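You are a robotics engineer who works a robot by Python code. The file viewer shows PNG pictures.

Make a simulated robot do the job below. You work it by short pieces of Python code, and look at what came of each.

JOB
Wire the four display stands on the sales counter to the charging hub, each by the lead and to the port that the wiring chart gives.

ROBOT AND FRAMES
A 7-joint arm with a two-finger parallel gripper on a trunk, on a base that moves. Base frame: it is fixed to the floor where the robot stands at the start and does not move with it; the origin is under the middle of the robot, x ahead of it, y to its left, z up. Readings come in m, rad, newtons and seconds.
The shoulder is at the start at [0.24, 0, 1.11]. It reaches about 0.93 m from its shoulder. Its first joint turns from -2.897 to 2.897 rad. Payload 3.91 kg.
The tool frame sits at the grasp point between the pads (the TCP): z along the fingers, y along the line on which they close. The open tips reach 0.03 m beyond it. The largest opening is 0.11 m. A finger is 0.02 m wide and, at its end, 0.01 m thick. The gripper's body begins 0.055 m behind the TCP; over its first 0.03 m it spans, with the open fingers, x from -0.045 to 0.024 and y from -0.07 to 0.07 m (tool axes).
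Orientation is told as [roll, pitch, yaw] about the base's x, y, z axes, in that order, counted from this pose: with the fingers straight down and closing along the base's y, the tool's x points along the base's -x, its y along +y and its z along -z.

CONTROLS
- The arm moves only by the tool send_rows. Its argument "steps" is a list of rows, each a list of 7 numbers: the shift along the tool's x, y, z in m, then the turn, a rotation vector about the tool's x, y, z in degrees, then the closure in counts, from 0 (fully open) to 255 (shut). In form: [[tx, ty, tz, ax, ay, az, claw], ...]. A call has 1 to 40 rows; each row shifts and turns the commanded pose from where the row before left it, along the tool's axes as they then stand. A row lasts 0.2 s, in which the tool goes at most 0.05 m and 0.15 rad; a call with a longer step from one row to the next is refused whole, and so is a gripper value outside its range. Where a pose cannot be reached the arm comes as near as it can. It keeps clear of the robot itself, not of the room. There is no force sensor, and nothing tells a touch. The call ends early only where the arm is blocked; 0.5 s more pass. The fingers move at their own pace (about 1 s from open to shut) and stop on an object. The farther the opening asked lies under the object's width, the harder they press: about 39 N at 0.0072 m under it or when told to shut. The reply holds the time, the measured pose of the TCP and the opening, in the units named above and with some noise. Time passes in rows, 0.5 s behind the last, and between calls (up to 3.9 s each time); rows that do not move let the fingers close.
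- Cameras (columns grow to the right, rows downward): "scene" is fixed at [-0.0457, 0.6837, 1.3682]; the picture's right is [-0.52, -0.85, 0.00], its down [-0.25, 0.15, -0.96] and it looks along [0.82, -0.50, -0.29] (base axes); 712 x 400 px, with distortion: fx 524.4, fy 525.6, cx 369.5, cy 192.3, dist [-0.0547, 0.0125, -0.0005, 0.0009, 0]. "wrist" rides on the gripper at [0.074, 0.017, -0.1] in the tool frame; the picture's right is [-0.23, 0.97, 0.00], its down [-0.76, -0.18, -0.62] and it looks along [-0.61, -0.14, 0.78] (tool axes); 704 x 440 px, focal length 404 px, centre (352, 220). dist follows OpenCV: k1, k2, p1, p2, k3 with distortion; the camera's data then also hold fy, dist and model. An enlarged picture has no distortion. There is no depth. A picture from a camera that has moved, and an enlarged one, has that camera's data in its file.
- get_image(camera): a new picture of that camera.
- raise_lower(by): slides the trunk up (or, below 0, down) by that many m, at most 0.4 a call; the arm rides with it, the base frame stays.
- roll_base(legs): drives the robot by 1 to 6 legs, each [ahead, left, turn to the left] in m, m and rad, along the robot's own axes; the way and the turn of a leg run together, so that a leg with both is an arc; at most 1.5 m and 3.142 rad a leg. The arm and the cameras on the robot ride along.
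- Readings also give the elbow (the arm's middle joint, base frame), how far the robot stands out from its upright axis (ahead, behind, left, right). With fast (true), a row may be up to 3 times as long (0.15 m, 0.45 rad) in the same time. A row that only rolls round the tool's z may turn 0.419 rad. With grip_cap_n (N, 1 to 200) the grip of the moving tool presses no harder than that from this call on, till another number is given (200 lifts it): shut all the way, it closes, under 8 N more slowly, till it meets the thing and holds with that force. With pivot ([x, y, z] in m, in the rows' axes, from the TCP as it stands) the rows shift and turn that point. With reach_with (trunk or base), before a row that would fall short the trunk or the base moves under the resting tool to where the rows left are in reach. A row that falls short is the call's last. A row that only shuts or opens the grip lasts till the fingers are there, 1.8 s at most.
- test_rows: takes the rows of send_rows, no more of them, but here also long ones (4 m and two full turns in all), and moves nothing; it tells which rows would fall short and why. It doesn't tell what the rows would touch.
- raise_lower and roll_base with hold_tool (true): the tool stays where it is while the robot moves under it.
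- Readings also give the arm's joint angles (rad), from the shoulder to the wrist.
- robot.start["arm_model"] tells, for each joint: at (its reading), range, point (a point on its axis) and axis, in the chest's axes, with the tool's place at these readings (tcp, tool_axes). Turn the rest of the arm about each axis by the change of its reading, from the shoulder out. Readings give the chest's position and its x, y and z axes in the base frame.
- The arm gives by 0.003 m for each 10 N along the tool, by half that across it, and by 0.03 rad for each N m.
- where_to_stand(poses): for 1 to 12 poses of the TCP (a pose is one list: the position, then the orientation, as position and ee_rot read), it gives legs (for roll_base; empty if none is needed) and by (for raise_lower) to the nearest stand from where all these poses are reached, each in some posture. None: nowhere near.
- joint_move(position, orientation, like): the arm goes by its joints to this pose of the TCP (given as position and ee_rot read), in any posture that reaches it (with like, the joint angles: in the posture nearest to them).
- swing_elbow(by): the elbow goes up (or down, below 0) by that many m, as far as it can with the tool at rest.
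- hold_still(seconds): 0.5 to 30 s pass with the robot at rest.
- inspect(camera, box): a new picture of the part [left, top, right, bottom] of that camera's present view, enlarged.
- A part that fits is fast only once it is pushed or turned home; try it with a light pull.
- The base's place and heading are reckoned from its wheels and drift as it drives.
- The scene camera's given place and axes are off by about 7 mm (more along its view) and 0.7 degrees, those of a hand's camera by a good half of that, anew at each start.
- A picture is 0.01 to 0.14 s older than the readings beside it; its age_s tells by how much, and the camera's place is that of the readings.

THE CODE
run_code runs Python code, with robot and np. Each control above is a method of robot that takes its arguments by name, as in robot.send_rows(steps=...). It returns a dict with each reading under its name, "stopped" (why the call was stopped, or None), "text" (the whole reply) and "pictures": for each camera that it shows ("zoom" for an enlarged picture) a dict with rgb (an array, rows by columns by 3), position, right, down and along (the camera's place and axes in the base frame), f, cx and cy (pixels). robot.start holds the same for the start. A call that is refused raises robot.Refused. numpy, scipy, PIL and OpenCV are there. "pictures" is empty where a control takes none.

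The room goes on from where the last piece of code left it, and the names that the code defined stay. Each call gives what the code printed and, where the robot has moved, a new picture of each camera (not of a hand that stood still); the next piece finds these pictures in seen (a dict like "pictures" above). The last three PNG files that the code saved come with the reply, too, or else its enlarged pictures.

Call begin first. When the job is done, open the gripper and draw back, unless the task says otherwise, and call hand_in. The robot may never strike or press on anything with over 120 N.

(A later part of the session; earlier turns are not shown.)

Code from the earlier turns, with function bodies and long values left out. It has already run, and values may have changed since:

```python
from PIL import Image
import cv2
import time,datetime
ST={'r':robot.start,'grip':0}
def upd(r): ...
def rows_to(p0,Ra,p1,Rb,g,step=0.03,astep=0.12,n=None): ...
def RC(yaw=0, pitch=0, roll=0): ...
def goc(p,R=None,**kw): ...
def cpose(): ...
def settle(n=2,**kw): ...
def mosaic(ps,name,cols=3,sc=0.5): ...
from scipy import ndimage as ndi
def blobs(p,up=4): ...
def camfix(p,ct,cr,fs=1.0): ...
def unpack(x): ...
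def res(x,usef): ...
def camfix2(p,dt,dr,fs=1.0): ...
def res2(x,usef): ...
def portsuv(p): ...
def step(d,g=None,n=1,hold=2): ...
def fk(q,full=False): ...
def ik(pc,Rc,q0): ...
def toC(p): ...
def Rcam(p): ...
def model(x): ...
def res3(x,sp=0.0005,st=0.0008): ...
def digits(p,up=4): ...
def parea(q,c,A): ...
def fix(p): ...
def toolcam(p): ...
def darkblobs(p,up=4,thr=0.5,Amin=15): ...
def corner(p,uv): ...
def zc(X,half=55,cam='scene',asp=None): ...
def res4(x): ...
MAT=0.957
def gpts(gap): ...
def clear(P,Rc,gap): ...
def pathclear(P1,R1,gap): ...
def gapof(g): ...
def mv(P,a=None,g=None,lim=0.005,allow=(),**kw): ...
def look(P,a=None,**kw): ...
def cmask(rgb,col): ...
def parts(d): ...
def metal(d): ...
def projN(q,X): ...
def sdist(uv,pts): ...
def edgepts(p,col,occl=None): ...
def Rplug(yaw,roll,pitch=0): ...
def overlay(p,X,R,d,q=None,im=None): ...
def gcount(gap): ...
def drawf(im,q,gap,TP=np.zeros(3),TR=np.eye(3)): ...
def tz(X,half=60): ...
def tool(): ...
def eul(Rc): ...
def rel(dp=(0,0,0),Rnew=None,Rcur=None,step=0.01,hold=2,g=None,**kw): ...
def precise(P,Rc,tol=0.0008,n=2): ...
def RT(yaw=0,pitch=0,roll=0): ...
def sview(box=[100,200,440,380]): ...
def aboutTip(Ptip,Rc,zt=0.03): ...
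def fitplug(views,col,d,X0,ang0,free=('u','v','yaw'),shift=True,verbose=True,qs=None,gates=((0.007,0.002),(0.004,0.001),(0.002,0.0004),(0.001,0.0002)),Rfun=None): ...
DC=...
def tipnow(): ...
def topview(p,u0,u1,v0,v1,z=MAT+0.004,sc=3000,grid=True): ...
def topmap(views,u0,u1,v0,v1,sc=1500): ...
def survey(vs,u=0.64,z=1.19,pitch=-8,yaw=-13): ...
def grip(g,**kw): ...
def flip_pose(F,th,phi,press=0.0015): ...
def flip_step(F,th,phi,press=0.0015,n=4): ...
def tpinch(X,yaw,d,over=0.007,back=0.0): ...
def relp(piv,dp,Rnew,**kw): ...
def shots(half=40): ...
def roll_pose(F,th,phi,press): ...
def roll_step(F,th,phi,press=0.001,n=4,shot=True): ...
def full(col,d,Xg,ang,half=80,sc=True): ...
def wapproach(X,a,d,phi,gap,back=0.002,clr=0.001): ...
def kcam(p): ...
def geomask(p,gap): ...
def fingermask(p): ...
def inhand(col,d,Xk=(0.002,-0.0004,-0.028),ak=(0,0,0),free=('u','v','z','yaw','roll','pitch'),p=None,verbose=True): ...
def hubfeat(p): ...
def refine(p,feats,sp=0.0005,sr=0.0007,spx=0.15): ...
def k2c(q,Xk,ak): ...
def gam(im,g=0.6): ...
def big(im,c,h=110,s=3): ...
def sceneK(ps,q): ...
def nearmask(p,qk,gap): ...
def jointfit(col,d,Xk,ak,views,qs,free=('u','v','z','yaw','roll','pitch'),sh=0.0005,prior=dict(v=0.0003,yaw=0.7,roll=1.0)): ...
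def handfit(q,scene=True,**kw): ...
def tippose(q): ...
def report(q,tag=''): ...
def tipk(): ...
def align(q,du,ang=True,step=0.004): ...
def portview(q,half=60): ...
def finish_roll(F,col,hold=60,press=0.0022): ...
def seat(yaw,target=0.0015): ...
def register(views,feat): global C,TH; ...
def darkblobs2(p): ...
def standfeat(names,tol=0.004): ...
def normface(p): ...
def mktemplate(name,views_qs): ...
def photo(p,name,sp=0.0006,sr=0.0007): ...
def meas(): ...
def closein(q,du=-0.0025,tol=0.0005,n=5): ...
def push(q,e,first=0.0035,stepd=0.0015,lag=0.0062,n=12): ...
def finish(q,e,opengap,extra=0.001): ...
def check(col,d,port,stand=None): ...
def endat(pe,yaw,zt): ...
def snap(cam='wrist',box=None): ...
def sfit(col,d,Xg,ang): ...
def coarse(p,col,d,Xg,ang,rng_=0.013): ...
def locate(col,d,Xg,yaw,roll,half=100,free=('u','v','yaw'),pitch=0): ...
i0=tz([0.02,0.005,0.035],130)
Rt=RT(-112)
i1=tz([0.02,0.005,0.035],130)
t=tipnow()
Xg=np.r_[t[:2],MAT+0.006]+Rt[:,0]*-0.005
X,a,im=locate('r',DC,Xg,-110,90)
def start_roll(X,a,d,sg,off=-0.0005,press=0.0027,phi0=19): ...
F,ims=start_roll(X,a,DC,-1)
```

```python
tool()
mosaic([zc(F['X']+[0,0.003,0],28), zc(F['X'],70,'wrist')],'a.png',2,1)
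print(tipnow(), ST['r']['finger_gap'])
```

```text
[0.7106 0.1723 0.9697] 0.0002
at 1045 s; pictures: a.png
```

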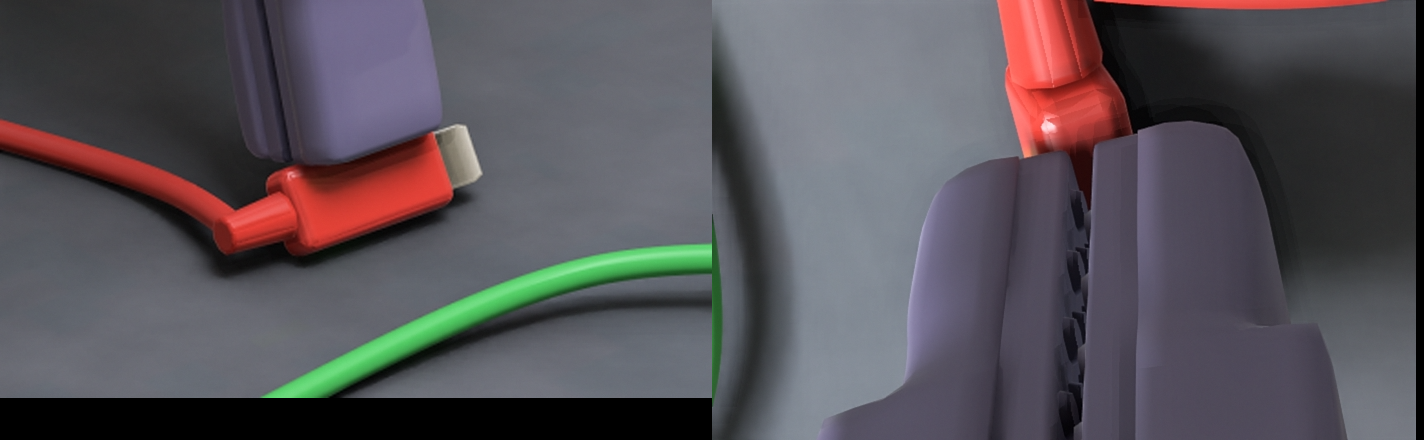

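```python
ims=[]
for th,phi in((52,10),(66,4)):
    ims.append(roll_step(F,th,phi,0.0024)); ims.append(tz([0.015,0,0.033],55))
mosaic(ims,'a.png',2,1)
```

```text
th 52 tool err mm [ 1.5 -0.7  2.1] None
th 66 tool err mm [ 0.7 -1.4  0.3] None
at 1048 s; pictures: scene, wrist, a.png
```

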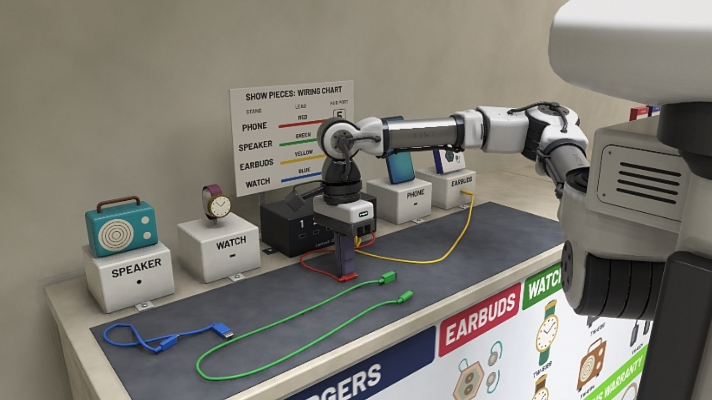

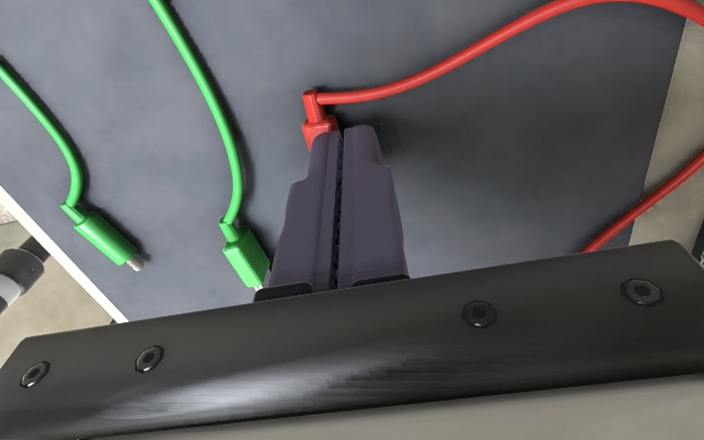

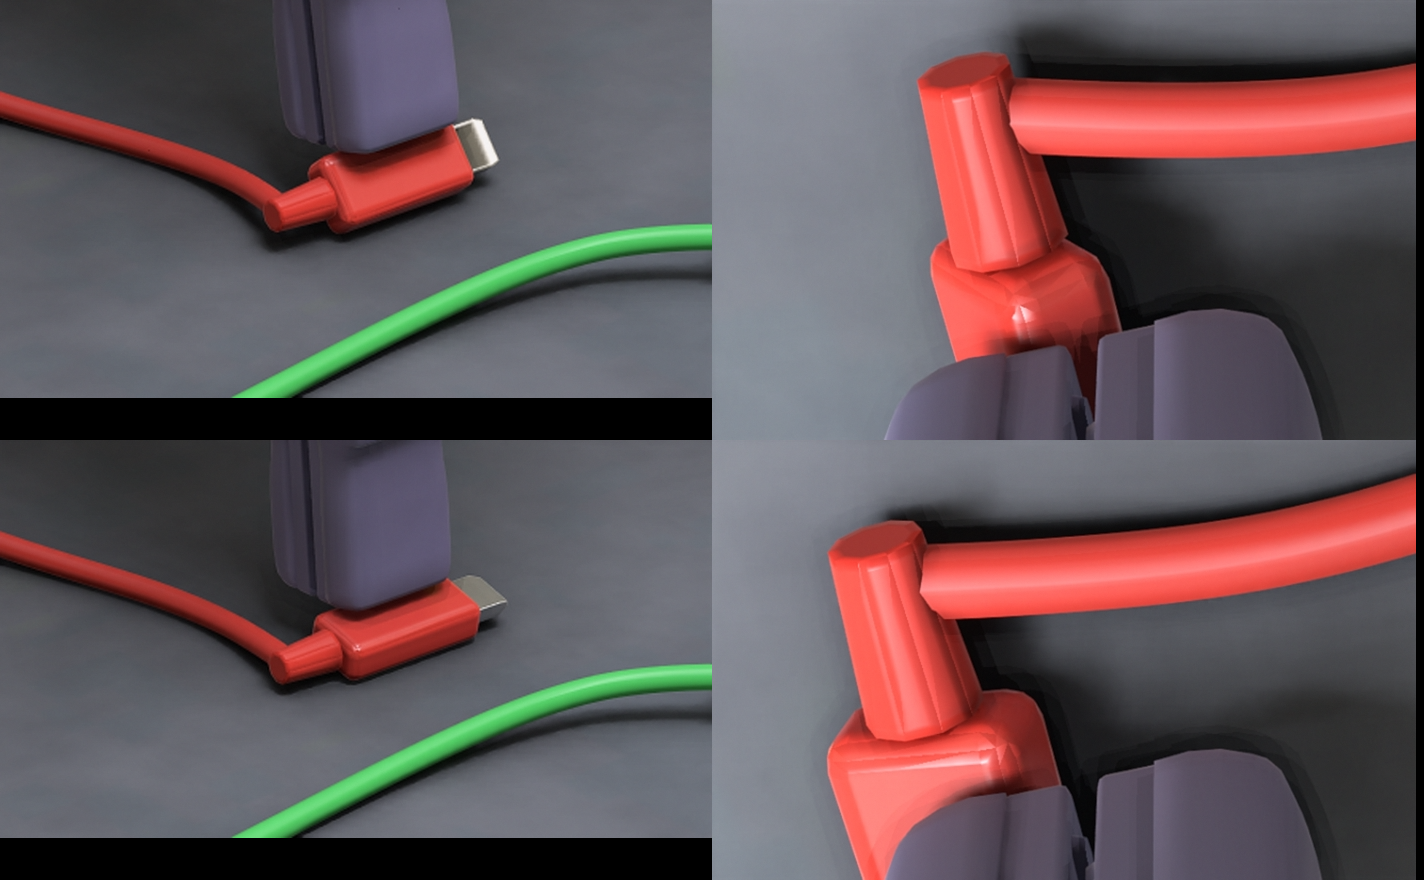

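```python
P0,R0_=roll_pose(F,*F['st']); F['off']=-0.004
P1,R1_=roll_pose(F,90,0,0.0022); print(P1-P0)
r=upd(robot.send_rows(steps=rows_to(P0,R0_,P1,R1_,ST['grip'],n=5)+[[0,0,0,0,0,0,ST['grip']]])); F['st']=(90,0,0.0022)
print(tool()[0]-P1)
mosaic([zc(F['X']+[0,0.01,0],32),tz([0.015,0,0.033],55)],'a.png',2,1)
```

```text
[-0.0018  0.     -0.004 ]
[ 0.0015 -0.001   0.0016]
at 1049 s; pictures: scene, wrist, a.png
```

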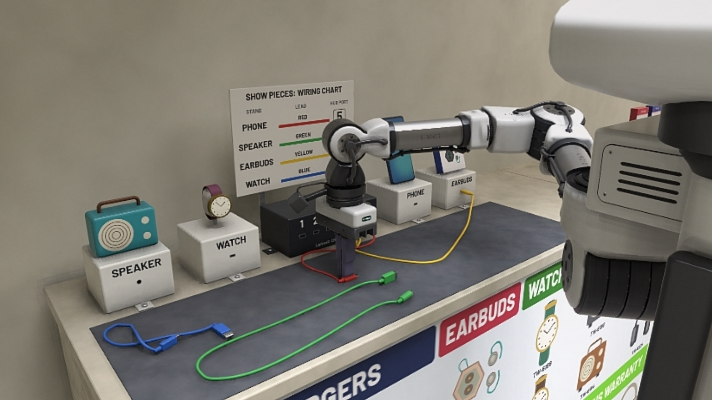

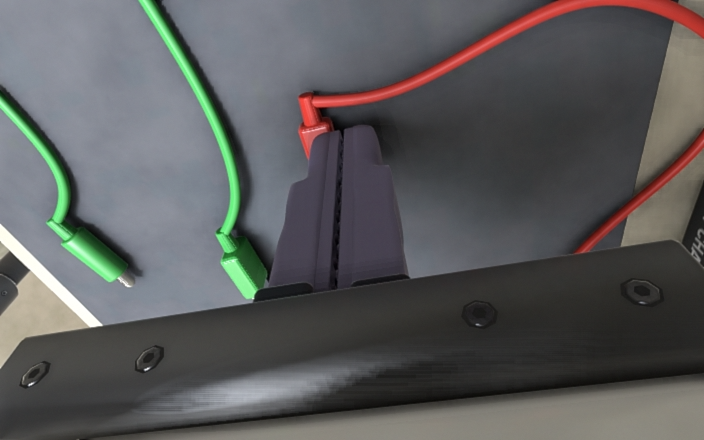

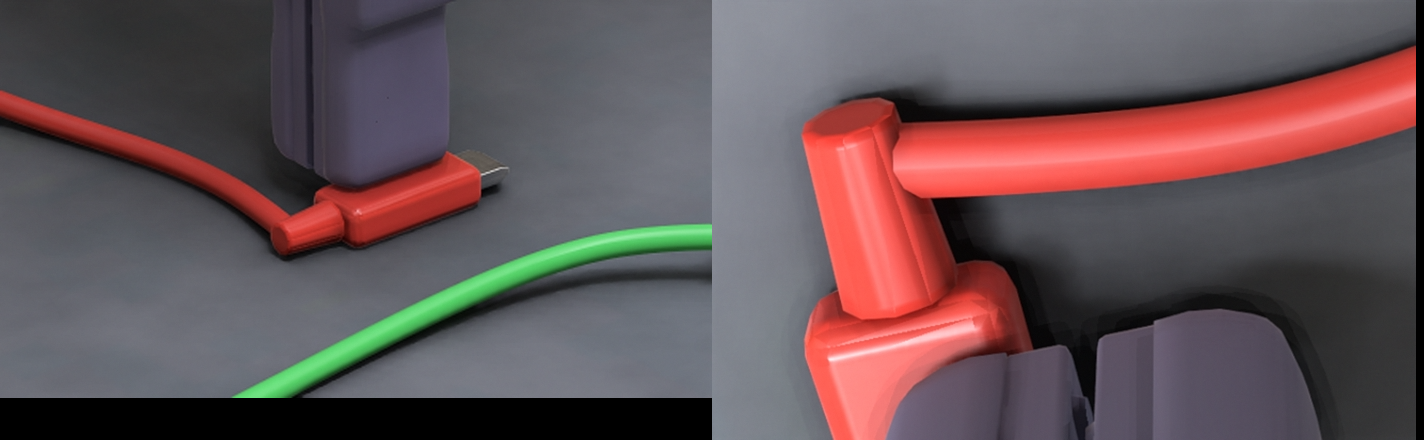

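```python
def release_roll(F,col,hold=60):
    for i in range(int(hold//30)): upd(robot.hold_still(seconds=30))
    rel([0,0,0.012],step=0.002); sdir=-F['sg']*RT(F['yaw'])[:,1]
    Xg=np.r_[(F['X']+sdir*F['d']['W']*0.3)[:2],MAT+F['d']['W']*0.44]
    t=tipnow(); rel(np.r_[(Xg-t)[:2],0.013]); grip(gcount(0.04))
    return full(col,F['d'],Xg,[F['yaw'],-F['sg']*20,0])
X,a,ims=release_roll(F,'r',90); print(X,a); mosaic(ims,'a.png',2,1)
```

```text
gap [0.0402, 0.0402]
r X [0.7044 0.1725 0.9626] yaw/roll/pitch [-87.6  93.7  -0. ] {} rms mm 0.099 [371, 222] [0.5 0.2]
[0.7044 0.1725 0.9626] [-87.5567  93.7187  -0.0415]
at 1143 s; pictures: scene, wrist, a.png
```

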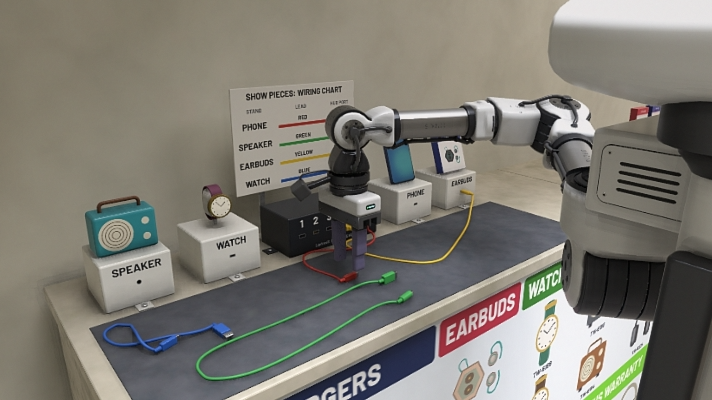

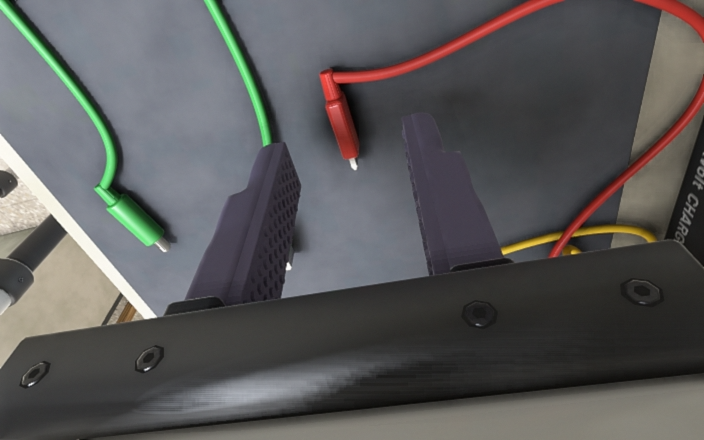

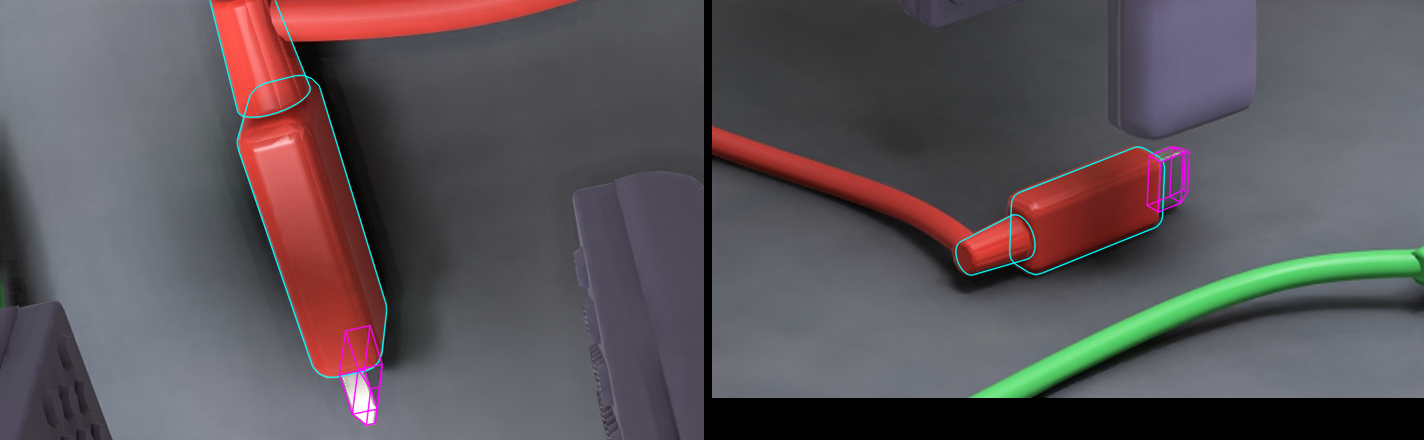

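```python
print(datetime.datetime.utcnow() if hasattr(datetime,'datetime') else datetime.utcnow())
X[2]=MAT+DC['W']/2
grip(255,grip_cap_n=200)
F,ims=start_roll(X,a,DC,+1,off=-0.0005)
ims.append(zc(F['X'],30))
mosaic(ims,'a.png',2,1)
```

```text
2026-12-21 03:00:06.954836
gap [0.0, 0.0]
gap [0.0, 0.0]
tool [0.6983 0.1733 1.0069] [ 18.83   0.22 -87.9 ] err mm [-0.5 -0.1  0.6]
th 0 tool err mm [0.2 0.2 2.8] None
th 22 tool err mm [ 1.3 -0.6  2.8] None
th 40 tool err mm [-0.7 -0.4  2.6] None
at 1153 s; pictures: scene, wrist, a.png
```

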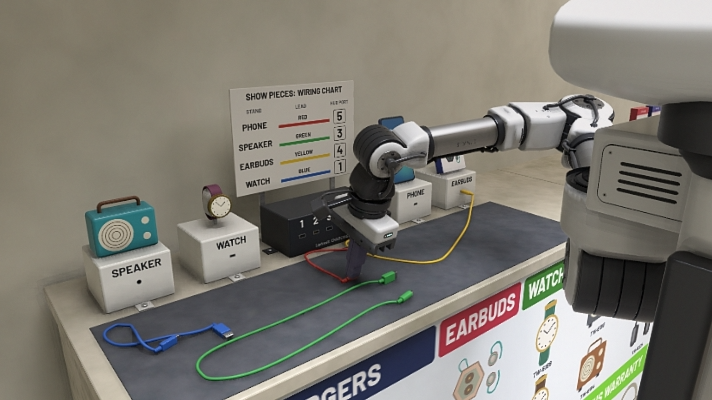

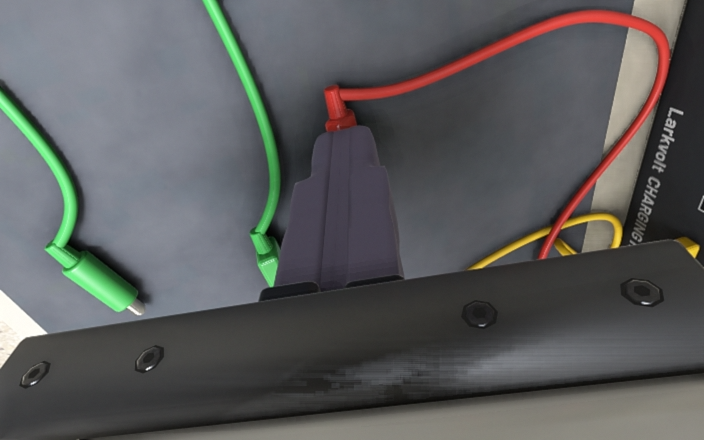

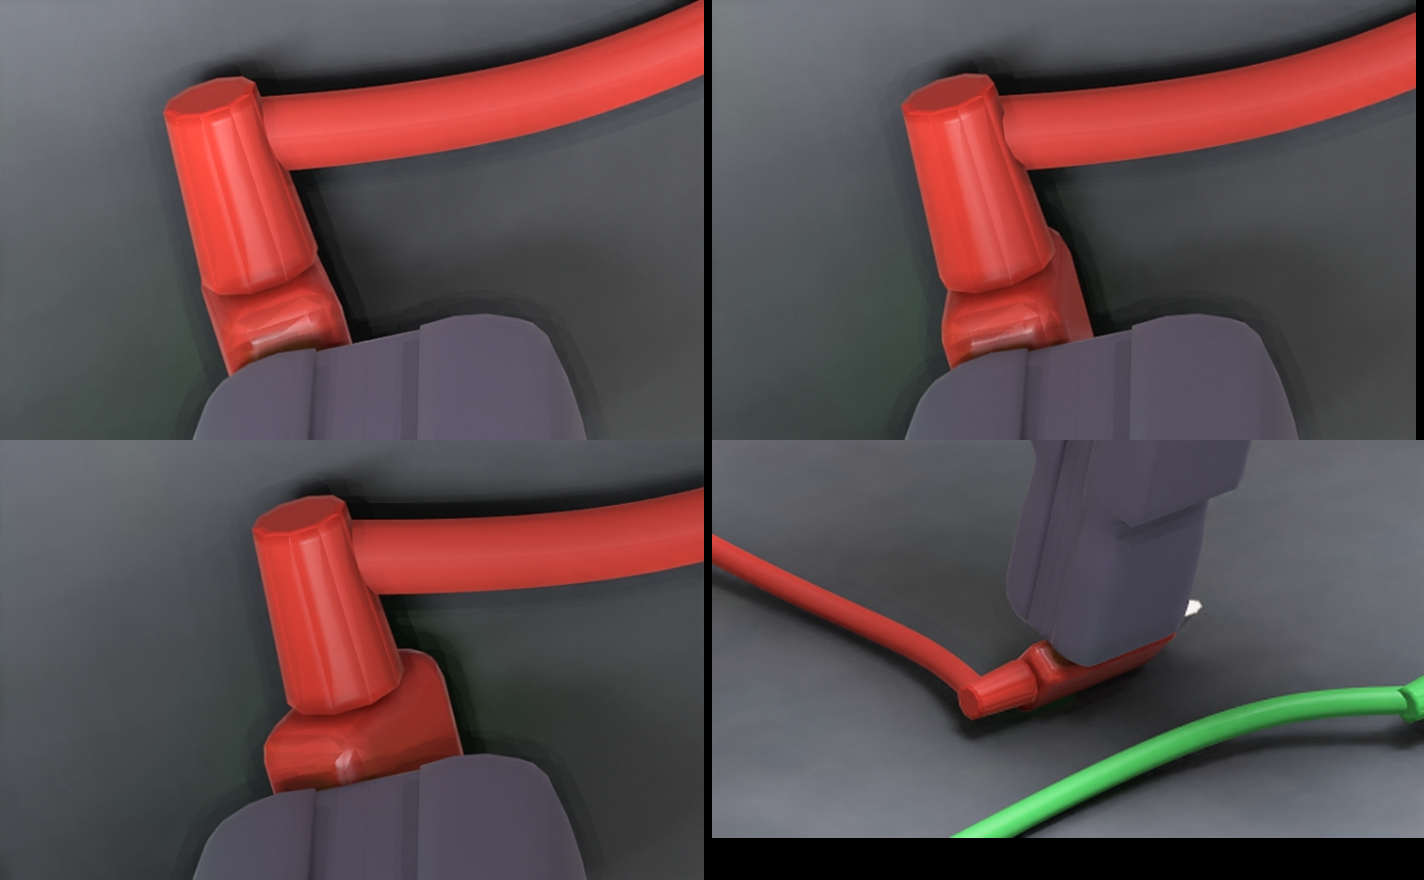

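```python
def roll2(F,th,phi,off,press=0.0022,n=4):
    P0,R0_=roll_pose(F,*F['st']); F['off']=off; P1,R1_=roll_pose(F,th,phi,press)
    r=upd(robot.send_rows(steps=rows_to(P0,R0_,P1,R1_,ST['grip'],n=n)+[[0,0,0,0,0,0,ST['grip']]])); F['st']=(th,phi,press)
    print('th',th,'err',np.round((tool()[0]-P1)*1e3,1),r['stopped']); return [zc(F['X'],30),tz([0.015,0,0.033],55)]
ims=roll2(F,62,6,-0.002)+roll2(F,90,0,-0.004)
mosaic(ims,'a.png',2,1)
```

```text
th 62 err [ 0.9  1.5 -0.7] None
th 90 err [0.8 1.  2. ] None
at 1158 s; pictures: scene, wrist, a.png
```

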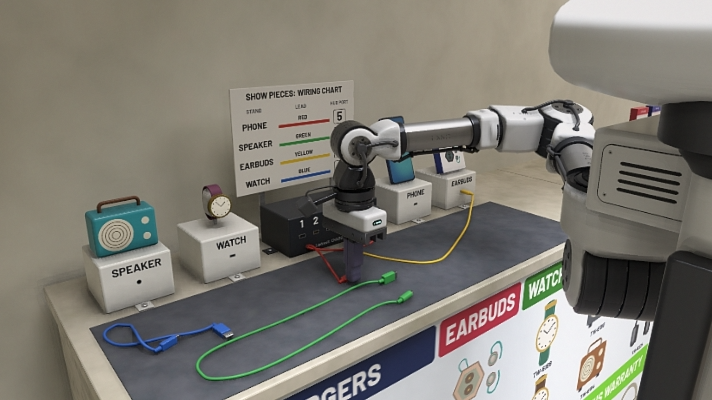

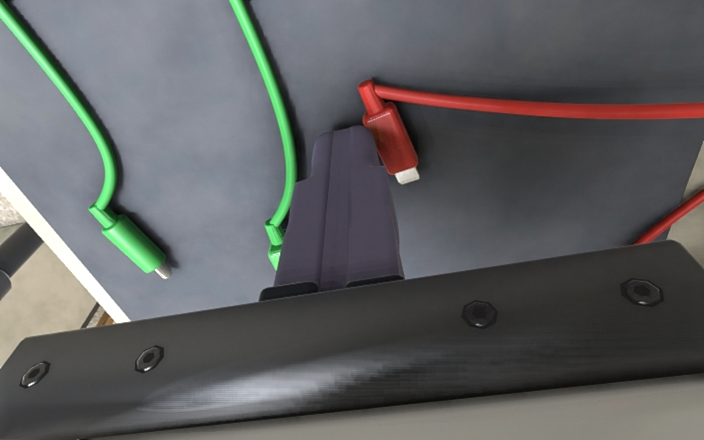

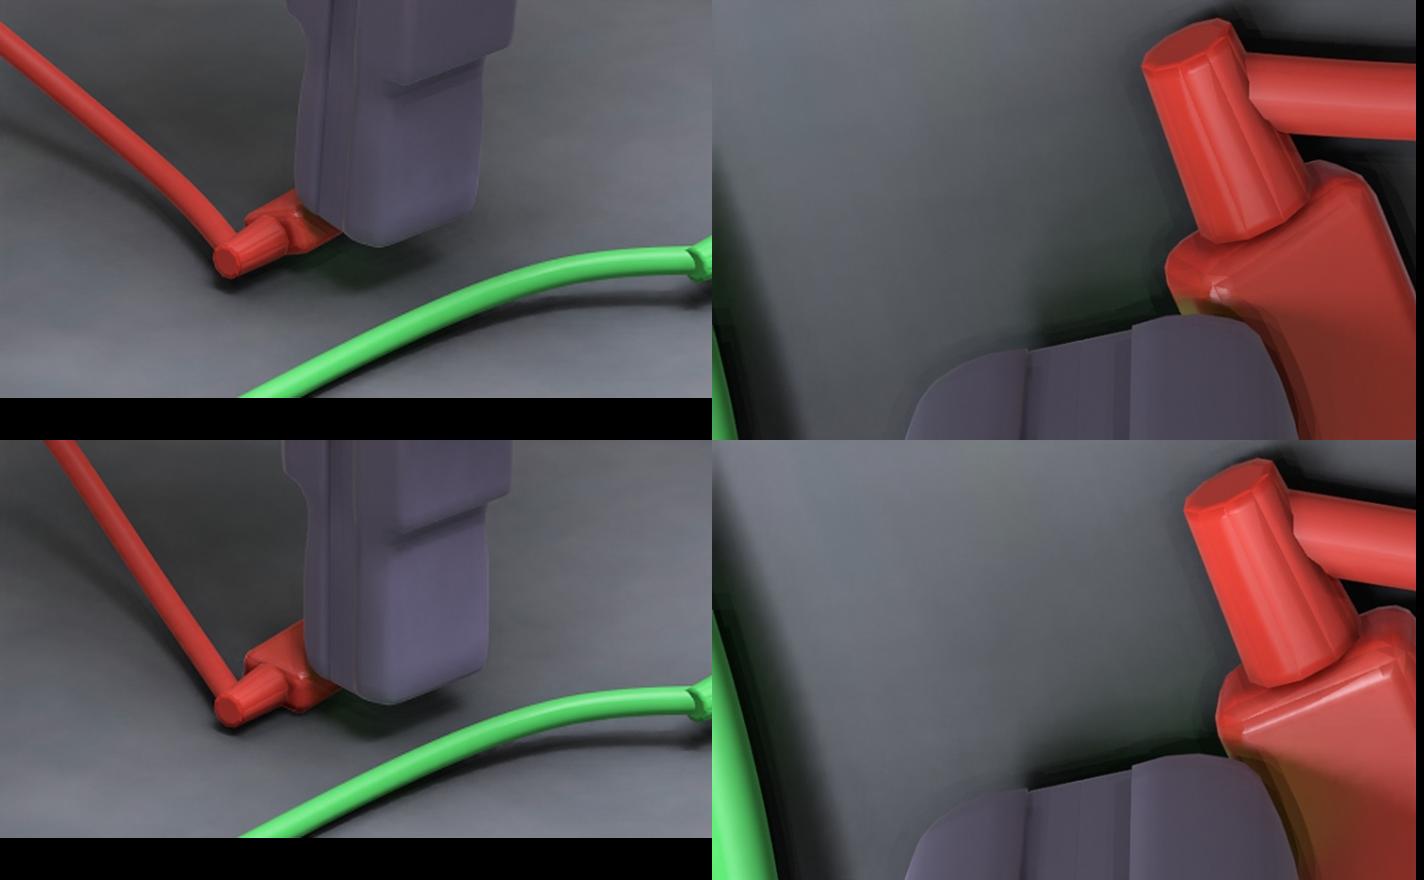

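```python
ims=[zc([0.76,0.17,0.985],75)]
for i in range(2): upd(robot.hold_still(seconds=30))
ims.append(zc([0.76,0.17,0.985],75))
mosaic(ims,'a.png',2,1)
```

```text
at 1218 s; pictures: scene, wrist, a.png
```

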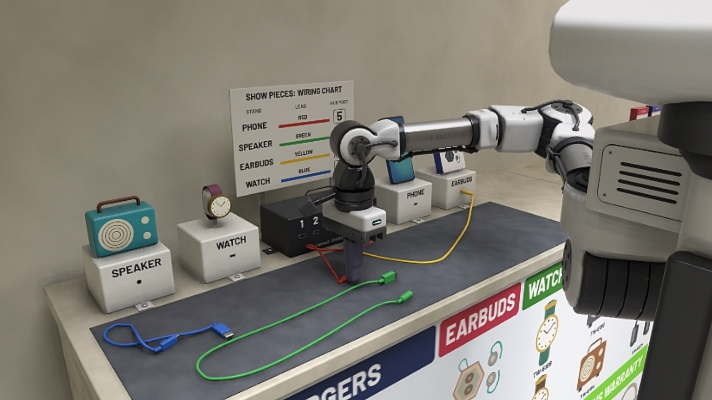

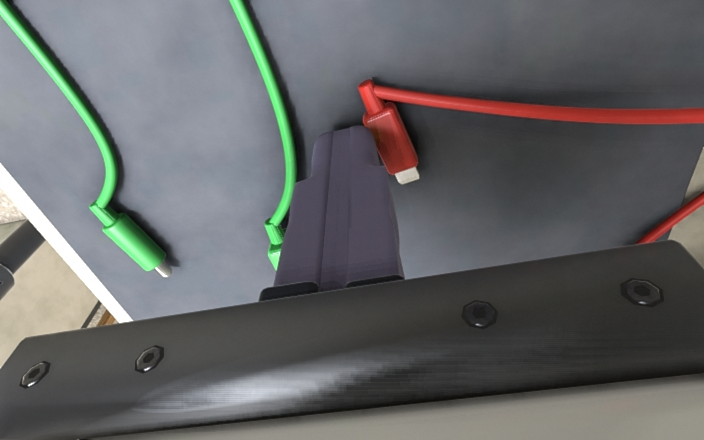

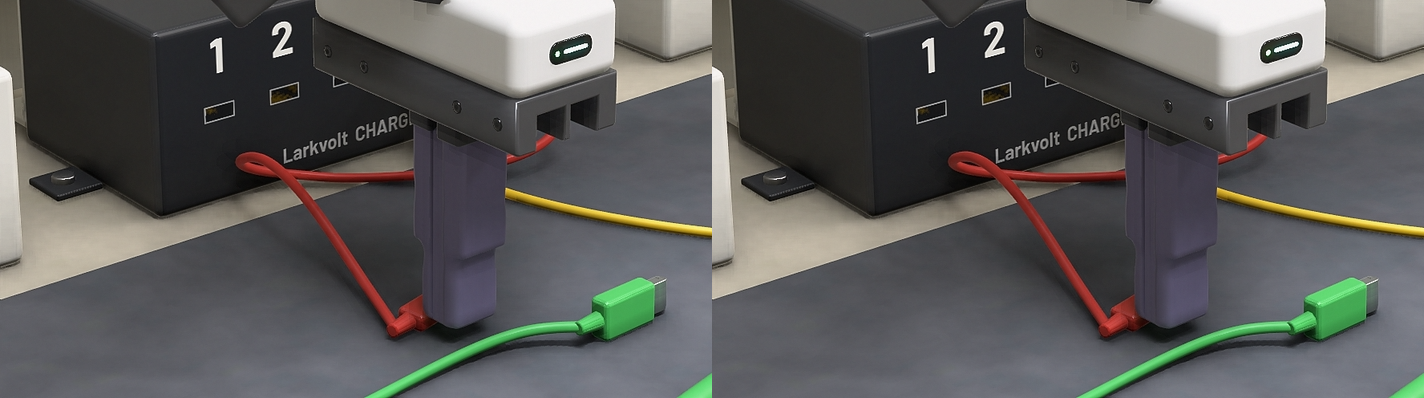

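```python
rel([0,0,0.004],step=0.001); i0=tz([0.015,0.008,0.033],70)
rel([0,0,0.012],step=0.002); i1=tz([0.015,0.008,0.043],70)
rel([0.012,0,0.012]); grip(gcount(0.04))
X,a,ims=full('r',DC,[0.708,0.173,MAT+0.005],[-80,-60,0]); mosaic([i0,i1]+ims,'a.png',2,1)
```

```text
gap [0.0401, 0.0401]
r X [0.7071 0.1756 0.9645] yaw/roll/pitch [-68.1 -84.7  -0.3] {} rms mm 0.289 [351, 169] [-0.1 -0.9]
at 1224 s; pictures: scene, wrist, a.png
```

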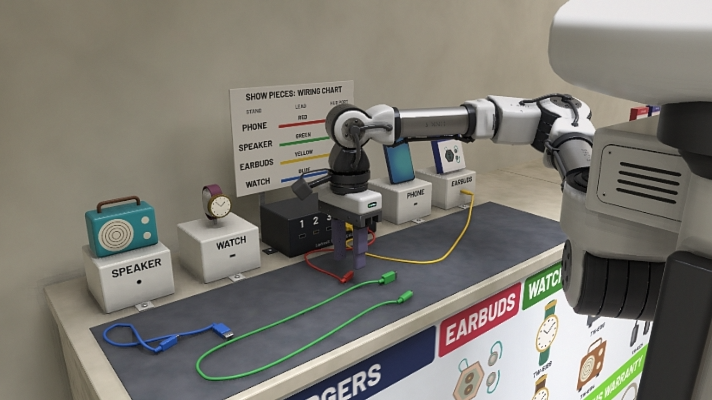

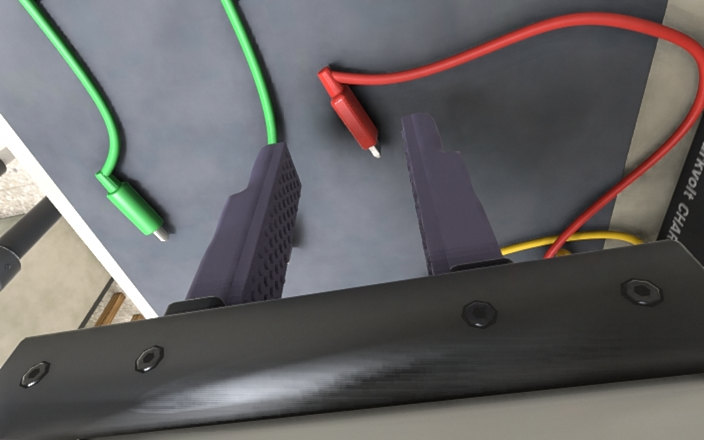

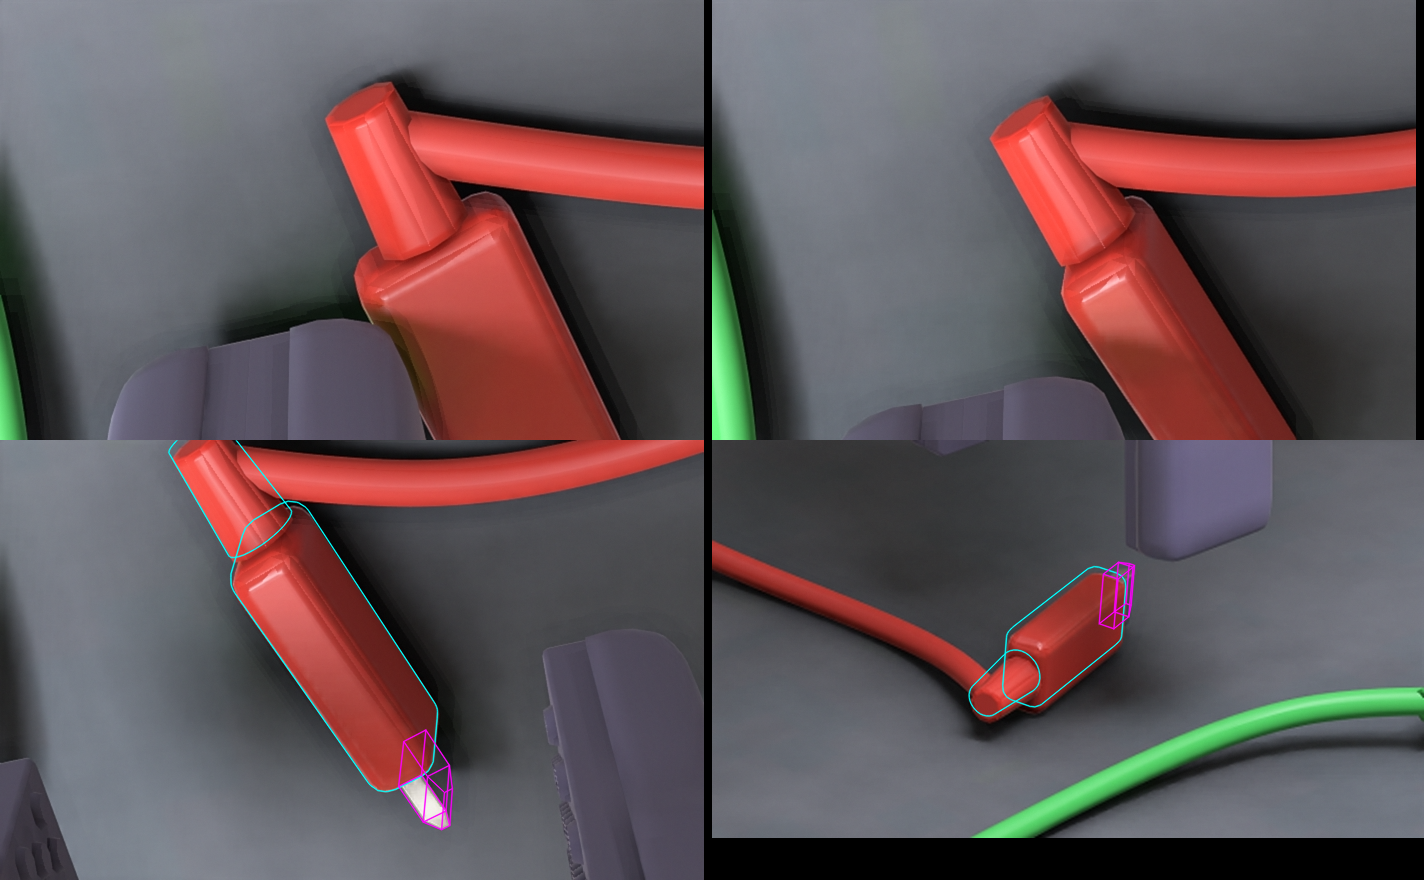

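```python
X,a,im=locate('r',DC,[X[0],X[1],MAT+DC['W']/2],a[0],90)
grip(gcount(0.02))
Rt=tpinch(X,a[0],DC,over=0.0085,back=-0.002); grip(255,grip_cap_n=200)
i0=tz([0.01,0,0.03],70)
rel([0,0,0.05],step=0.01)
mosaic([im,i0,tz([0.02,0,0.03],120),zc([0.76,0.1,0.99],110)],'a.png',2,1)
```

```text
r X [0.707  0.1748 0.9629] yaw/roll/pitch [-68.1  90.    0. ] {} rms mm 0.348 [274] []
gap [0.0202, 0.0202]
tool [0.7071 0.1706 1.005 ] [ -0.04   0.05 -67.79] err mm [0.6 2.3 0.4]
tool [0.7076 0.1731 0.99  ] [  0.13  -0.01 -68.42] err mm [ 0.1 -0.2  0.4]
gap [0.006, 0.006]
gap [0.0058, 0.0058]
at 1234 s; pictures: scene, wrist, a.png
```

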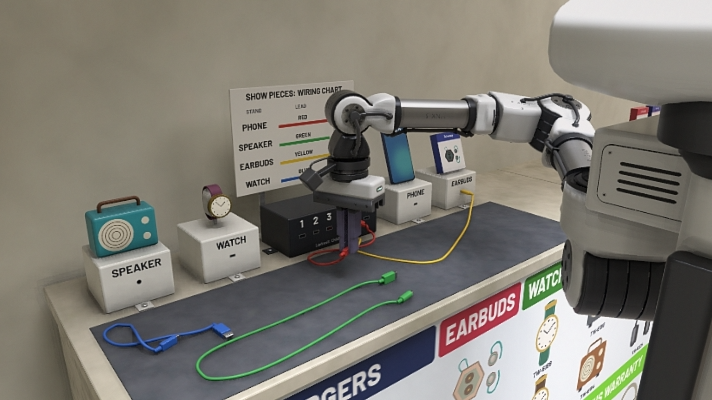

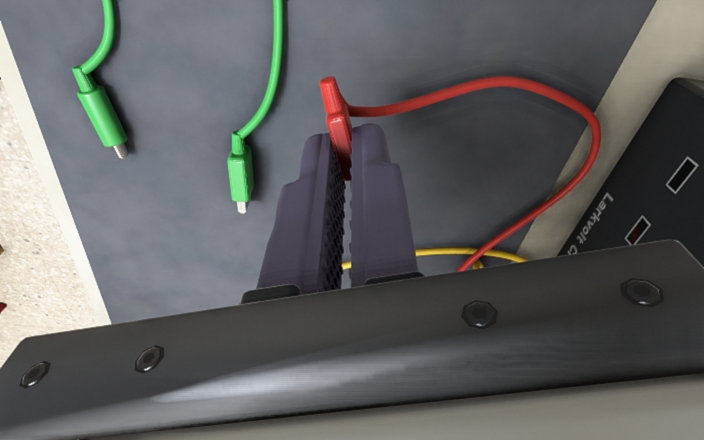

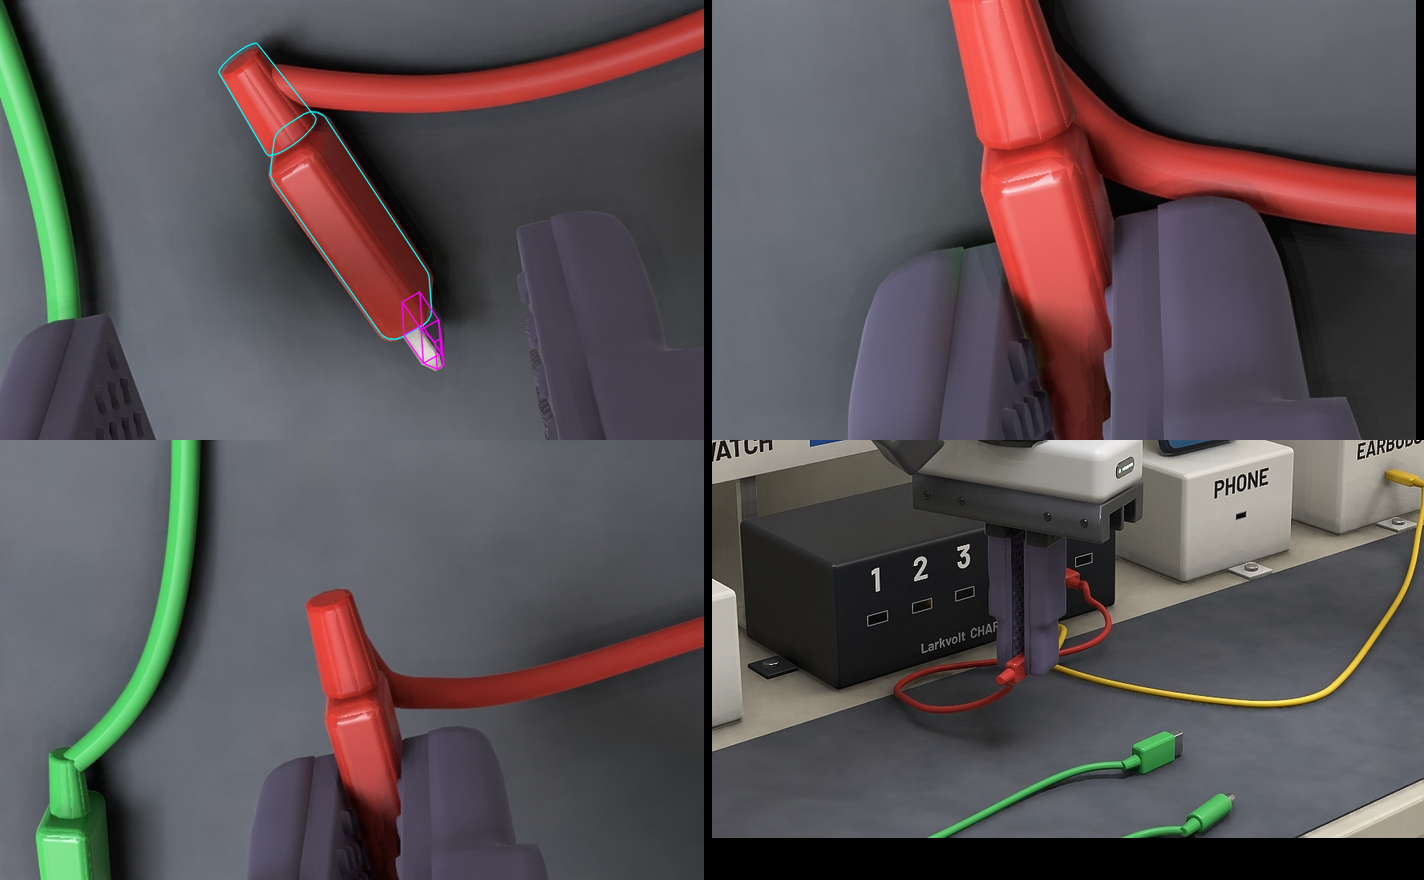

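```python
ims=[]
for (u,v,yw) in ((0.66,0.08,-100),(0.63,-0.04,-120),(0.63,-0.14,-125)):
    mv(aboutTip(np.array([u,v,MAT+0.05]),RT(yw)),RT(yw),step=0.015)
    ims.append(zc([0.72,0.0,0.98],130))
ims.append(tz([0.03,0,0.03],150))
mosaic(ims,'a.png',2,1)
```

```text
at 1240 s; pictures: scene, wrist, a.png
```

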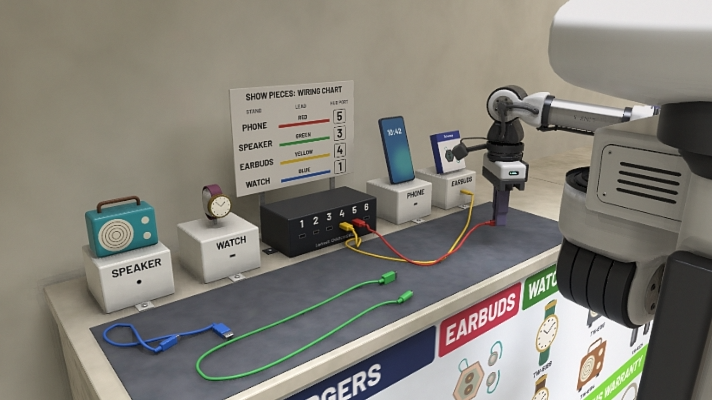

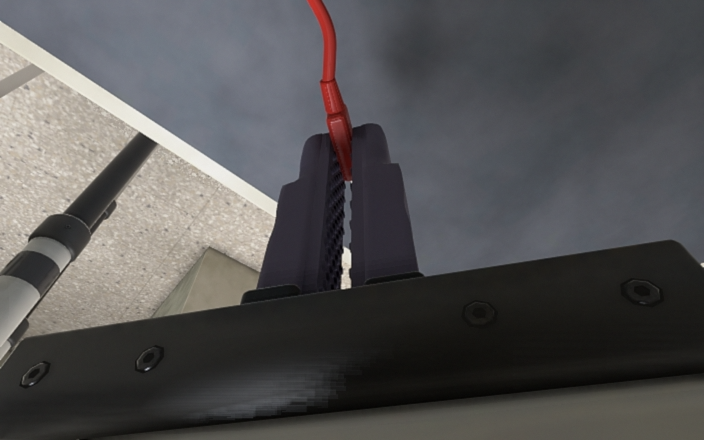

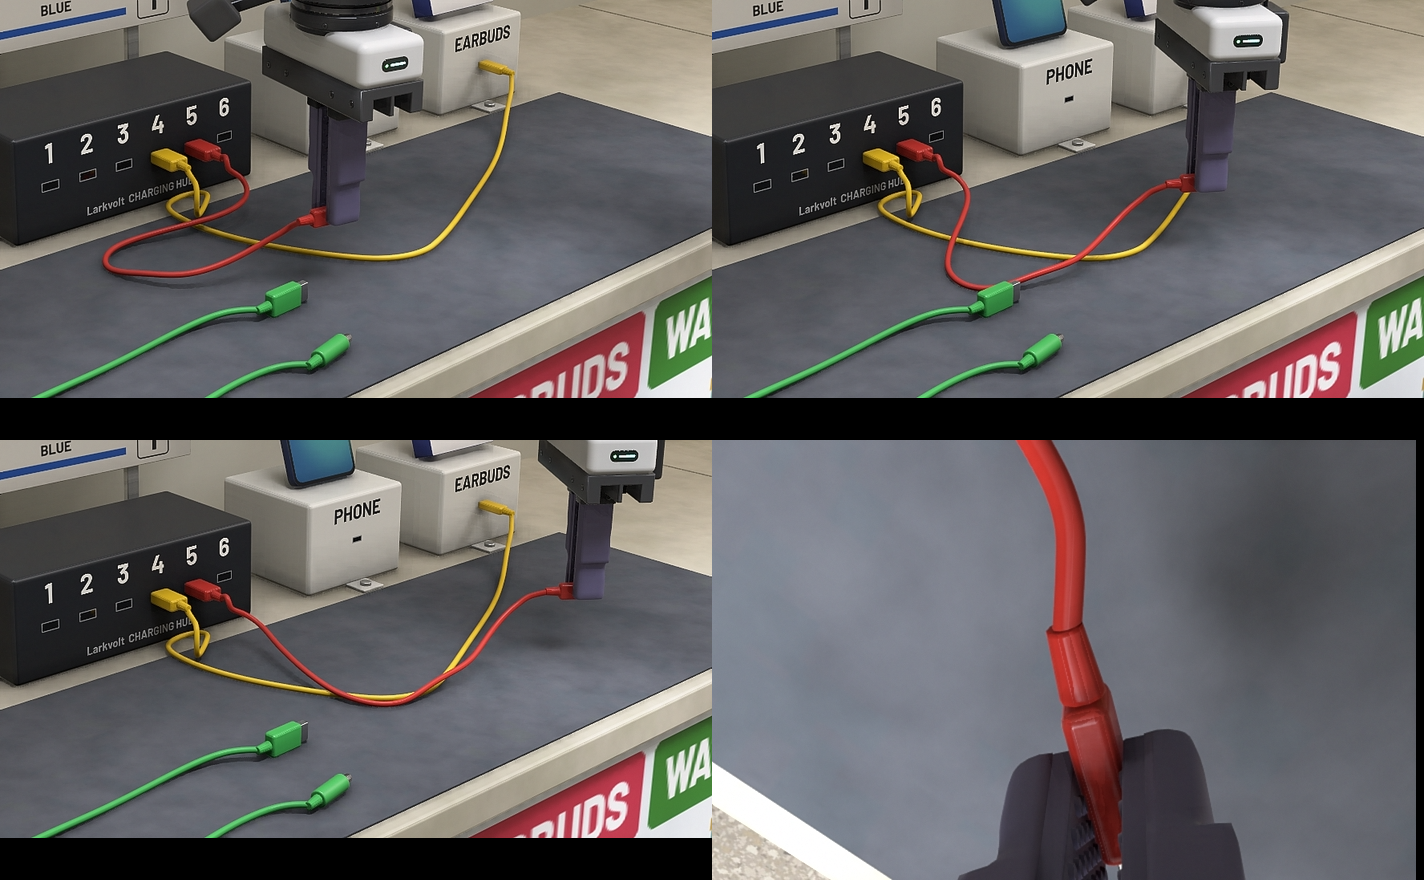

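```python
ims=[]
mv(aboutTip(np.array([0.62,-0.18,MAT+0.03]),RT(-125)),RT(-125),step=0.008); ims.append(zc([0.72,-0.05,0.98],130))
t=tipnow(); rel([0.002,0.003,MAT+0.0045-t[2]],step=0.005); print(tipnow()); ims.append(tz([0.03,0,0.03],120))
grip(gcount(0.03)); rel([0,0,0.025],step=0.008)
X,a,im=full('r',DC,[0.622,-0.177,MAT+0.006],[-125,90,0])
mosaic(ims+im,'a.png',2,1)
```

```text
[ 0.6226 -0.1766  0.963 ]
gap [0.0301, 0.0301]
r X [ 0.6239 -0.1716  0.9622] yaw/roll/pitch [-122.4   90.3   -0.1] {} rms mm 0.08 [334, 221] [1.3 0.9]
at 1246 s; pictures: scene, wrist, a.png
```

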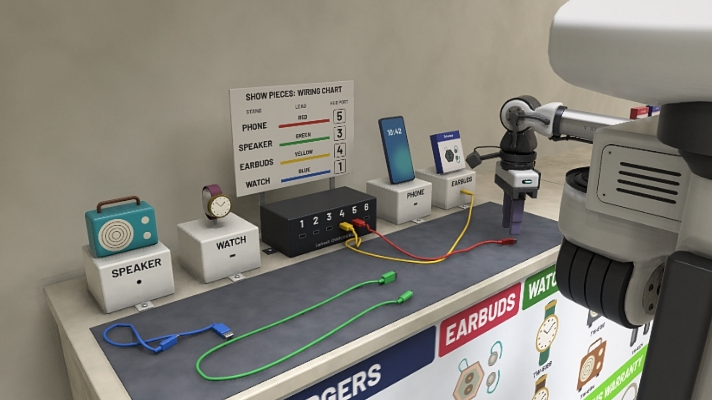

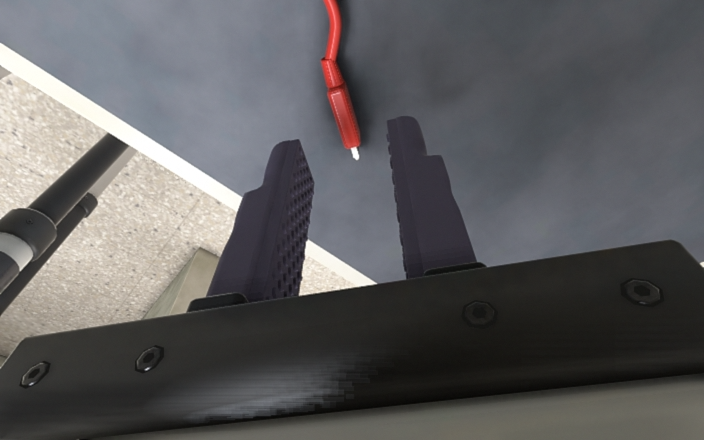

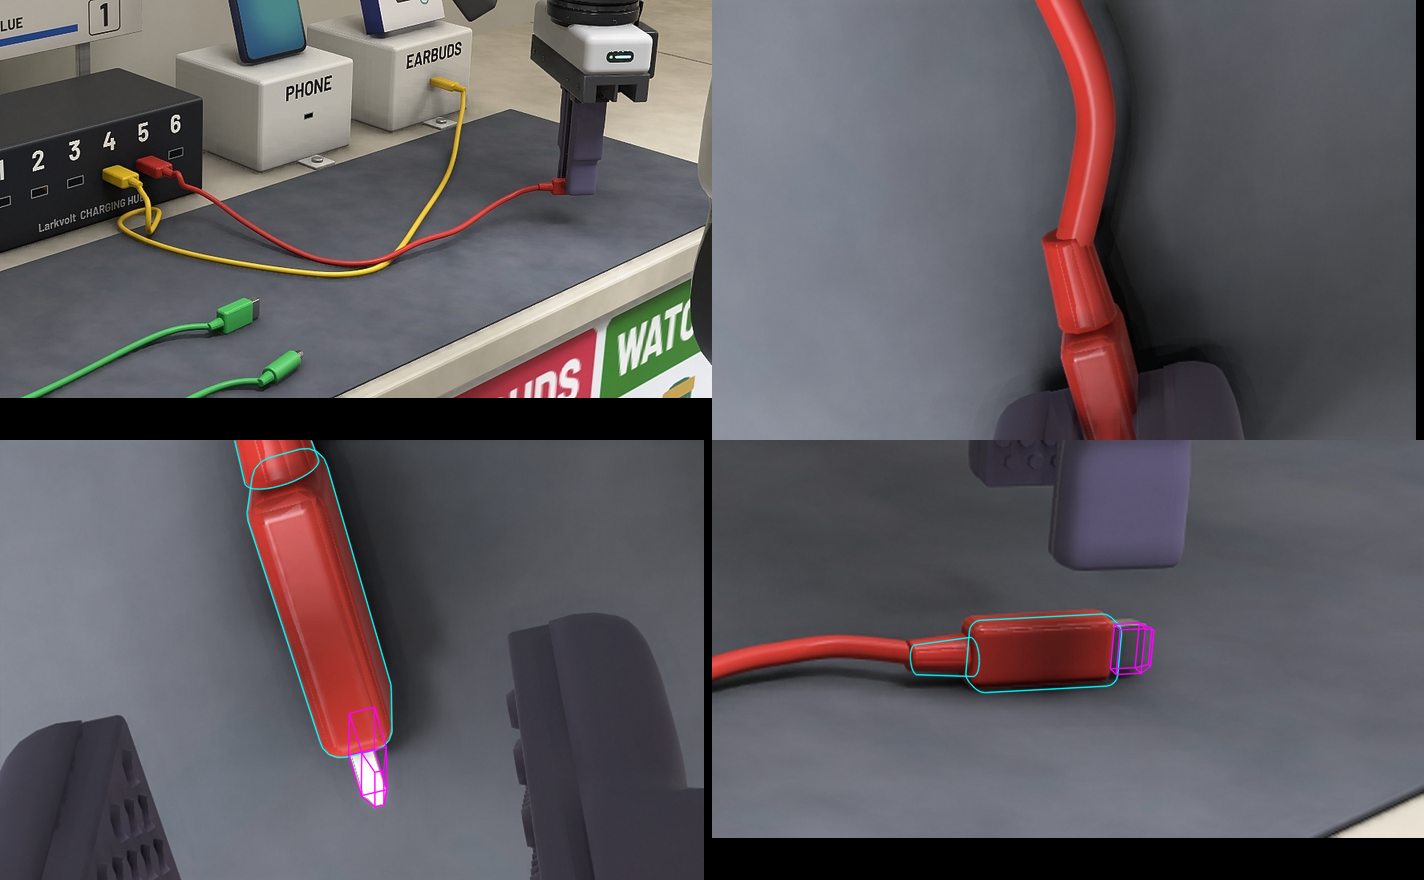

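```python
X,a,im=locate('r',DC,[X[0],X[1],MAT+DC['W']/2],a[0],90)
grip(255,grip_cap_n=200)
F,ims=start_roll(X,a,DC,+1,off=-0.0005)
ims=ims[1:]+roll2(F,62,6,-0.003)
mosaic(ims,'a.png',2,1)
```

```text
r X [ 0.6241 -0.1713  0.9629] yaw/roll/pitch [-122.4   90.     0. ] {} rms mm 0.053 [316] []
gap [0.0001, 0.0001]
gap [0.0001, 0.0001]
tool [ 0.6187 -0.1656  1.0066] [  19.06    0.29 -122.79] err mm [ 0.5 -1.4  1. ]
th 0 tool err mm [0.  1.9 2.9] None
th 22 tool err mm [-0.4  1.6  1.4] None
th 40 tool err mm [-1.5  2.7  1.9] None
th 62 err [-1.4  1.3  3.2] None
at 1257 s; pictures: scene, wrist, a.png
```

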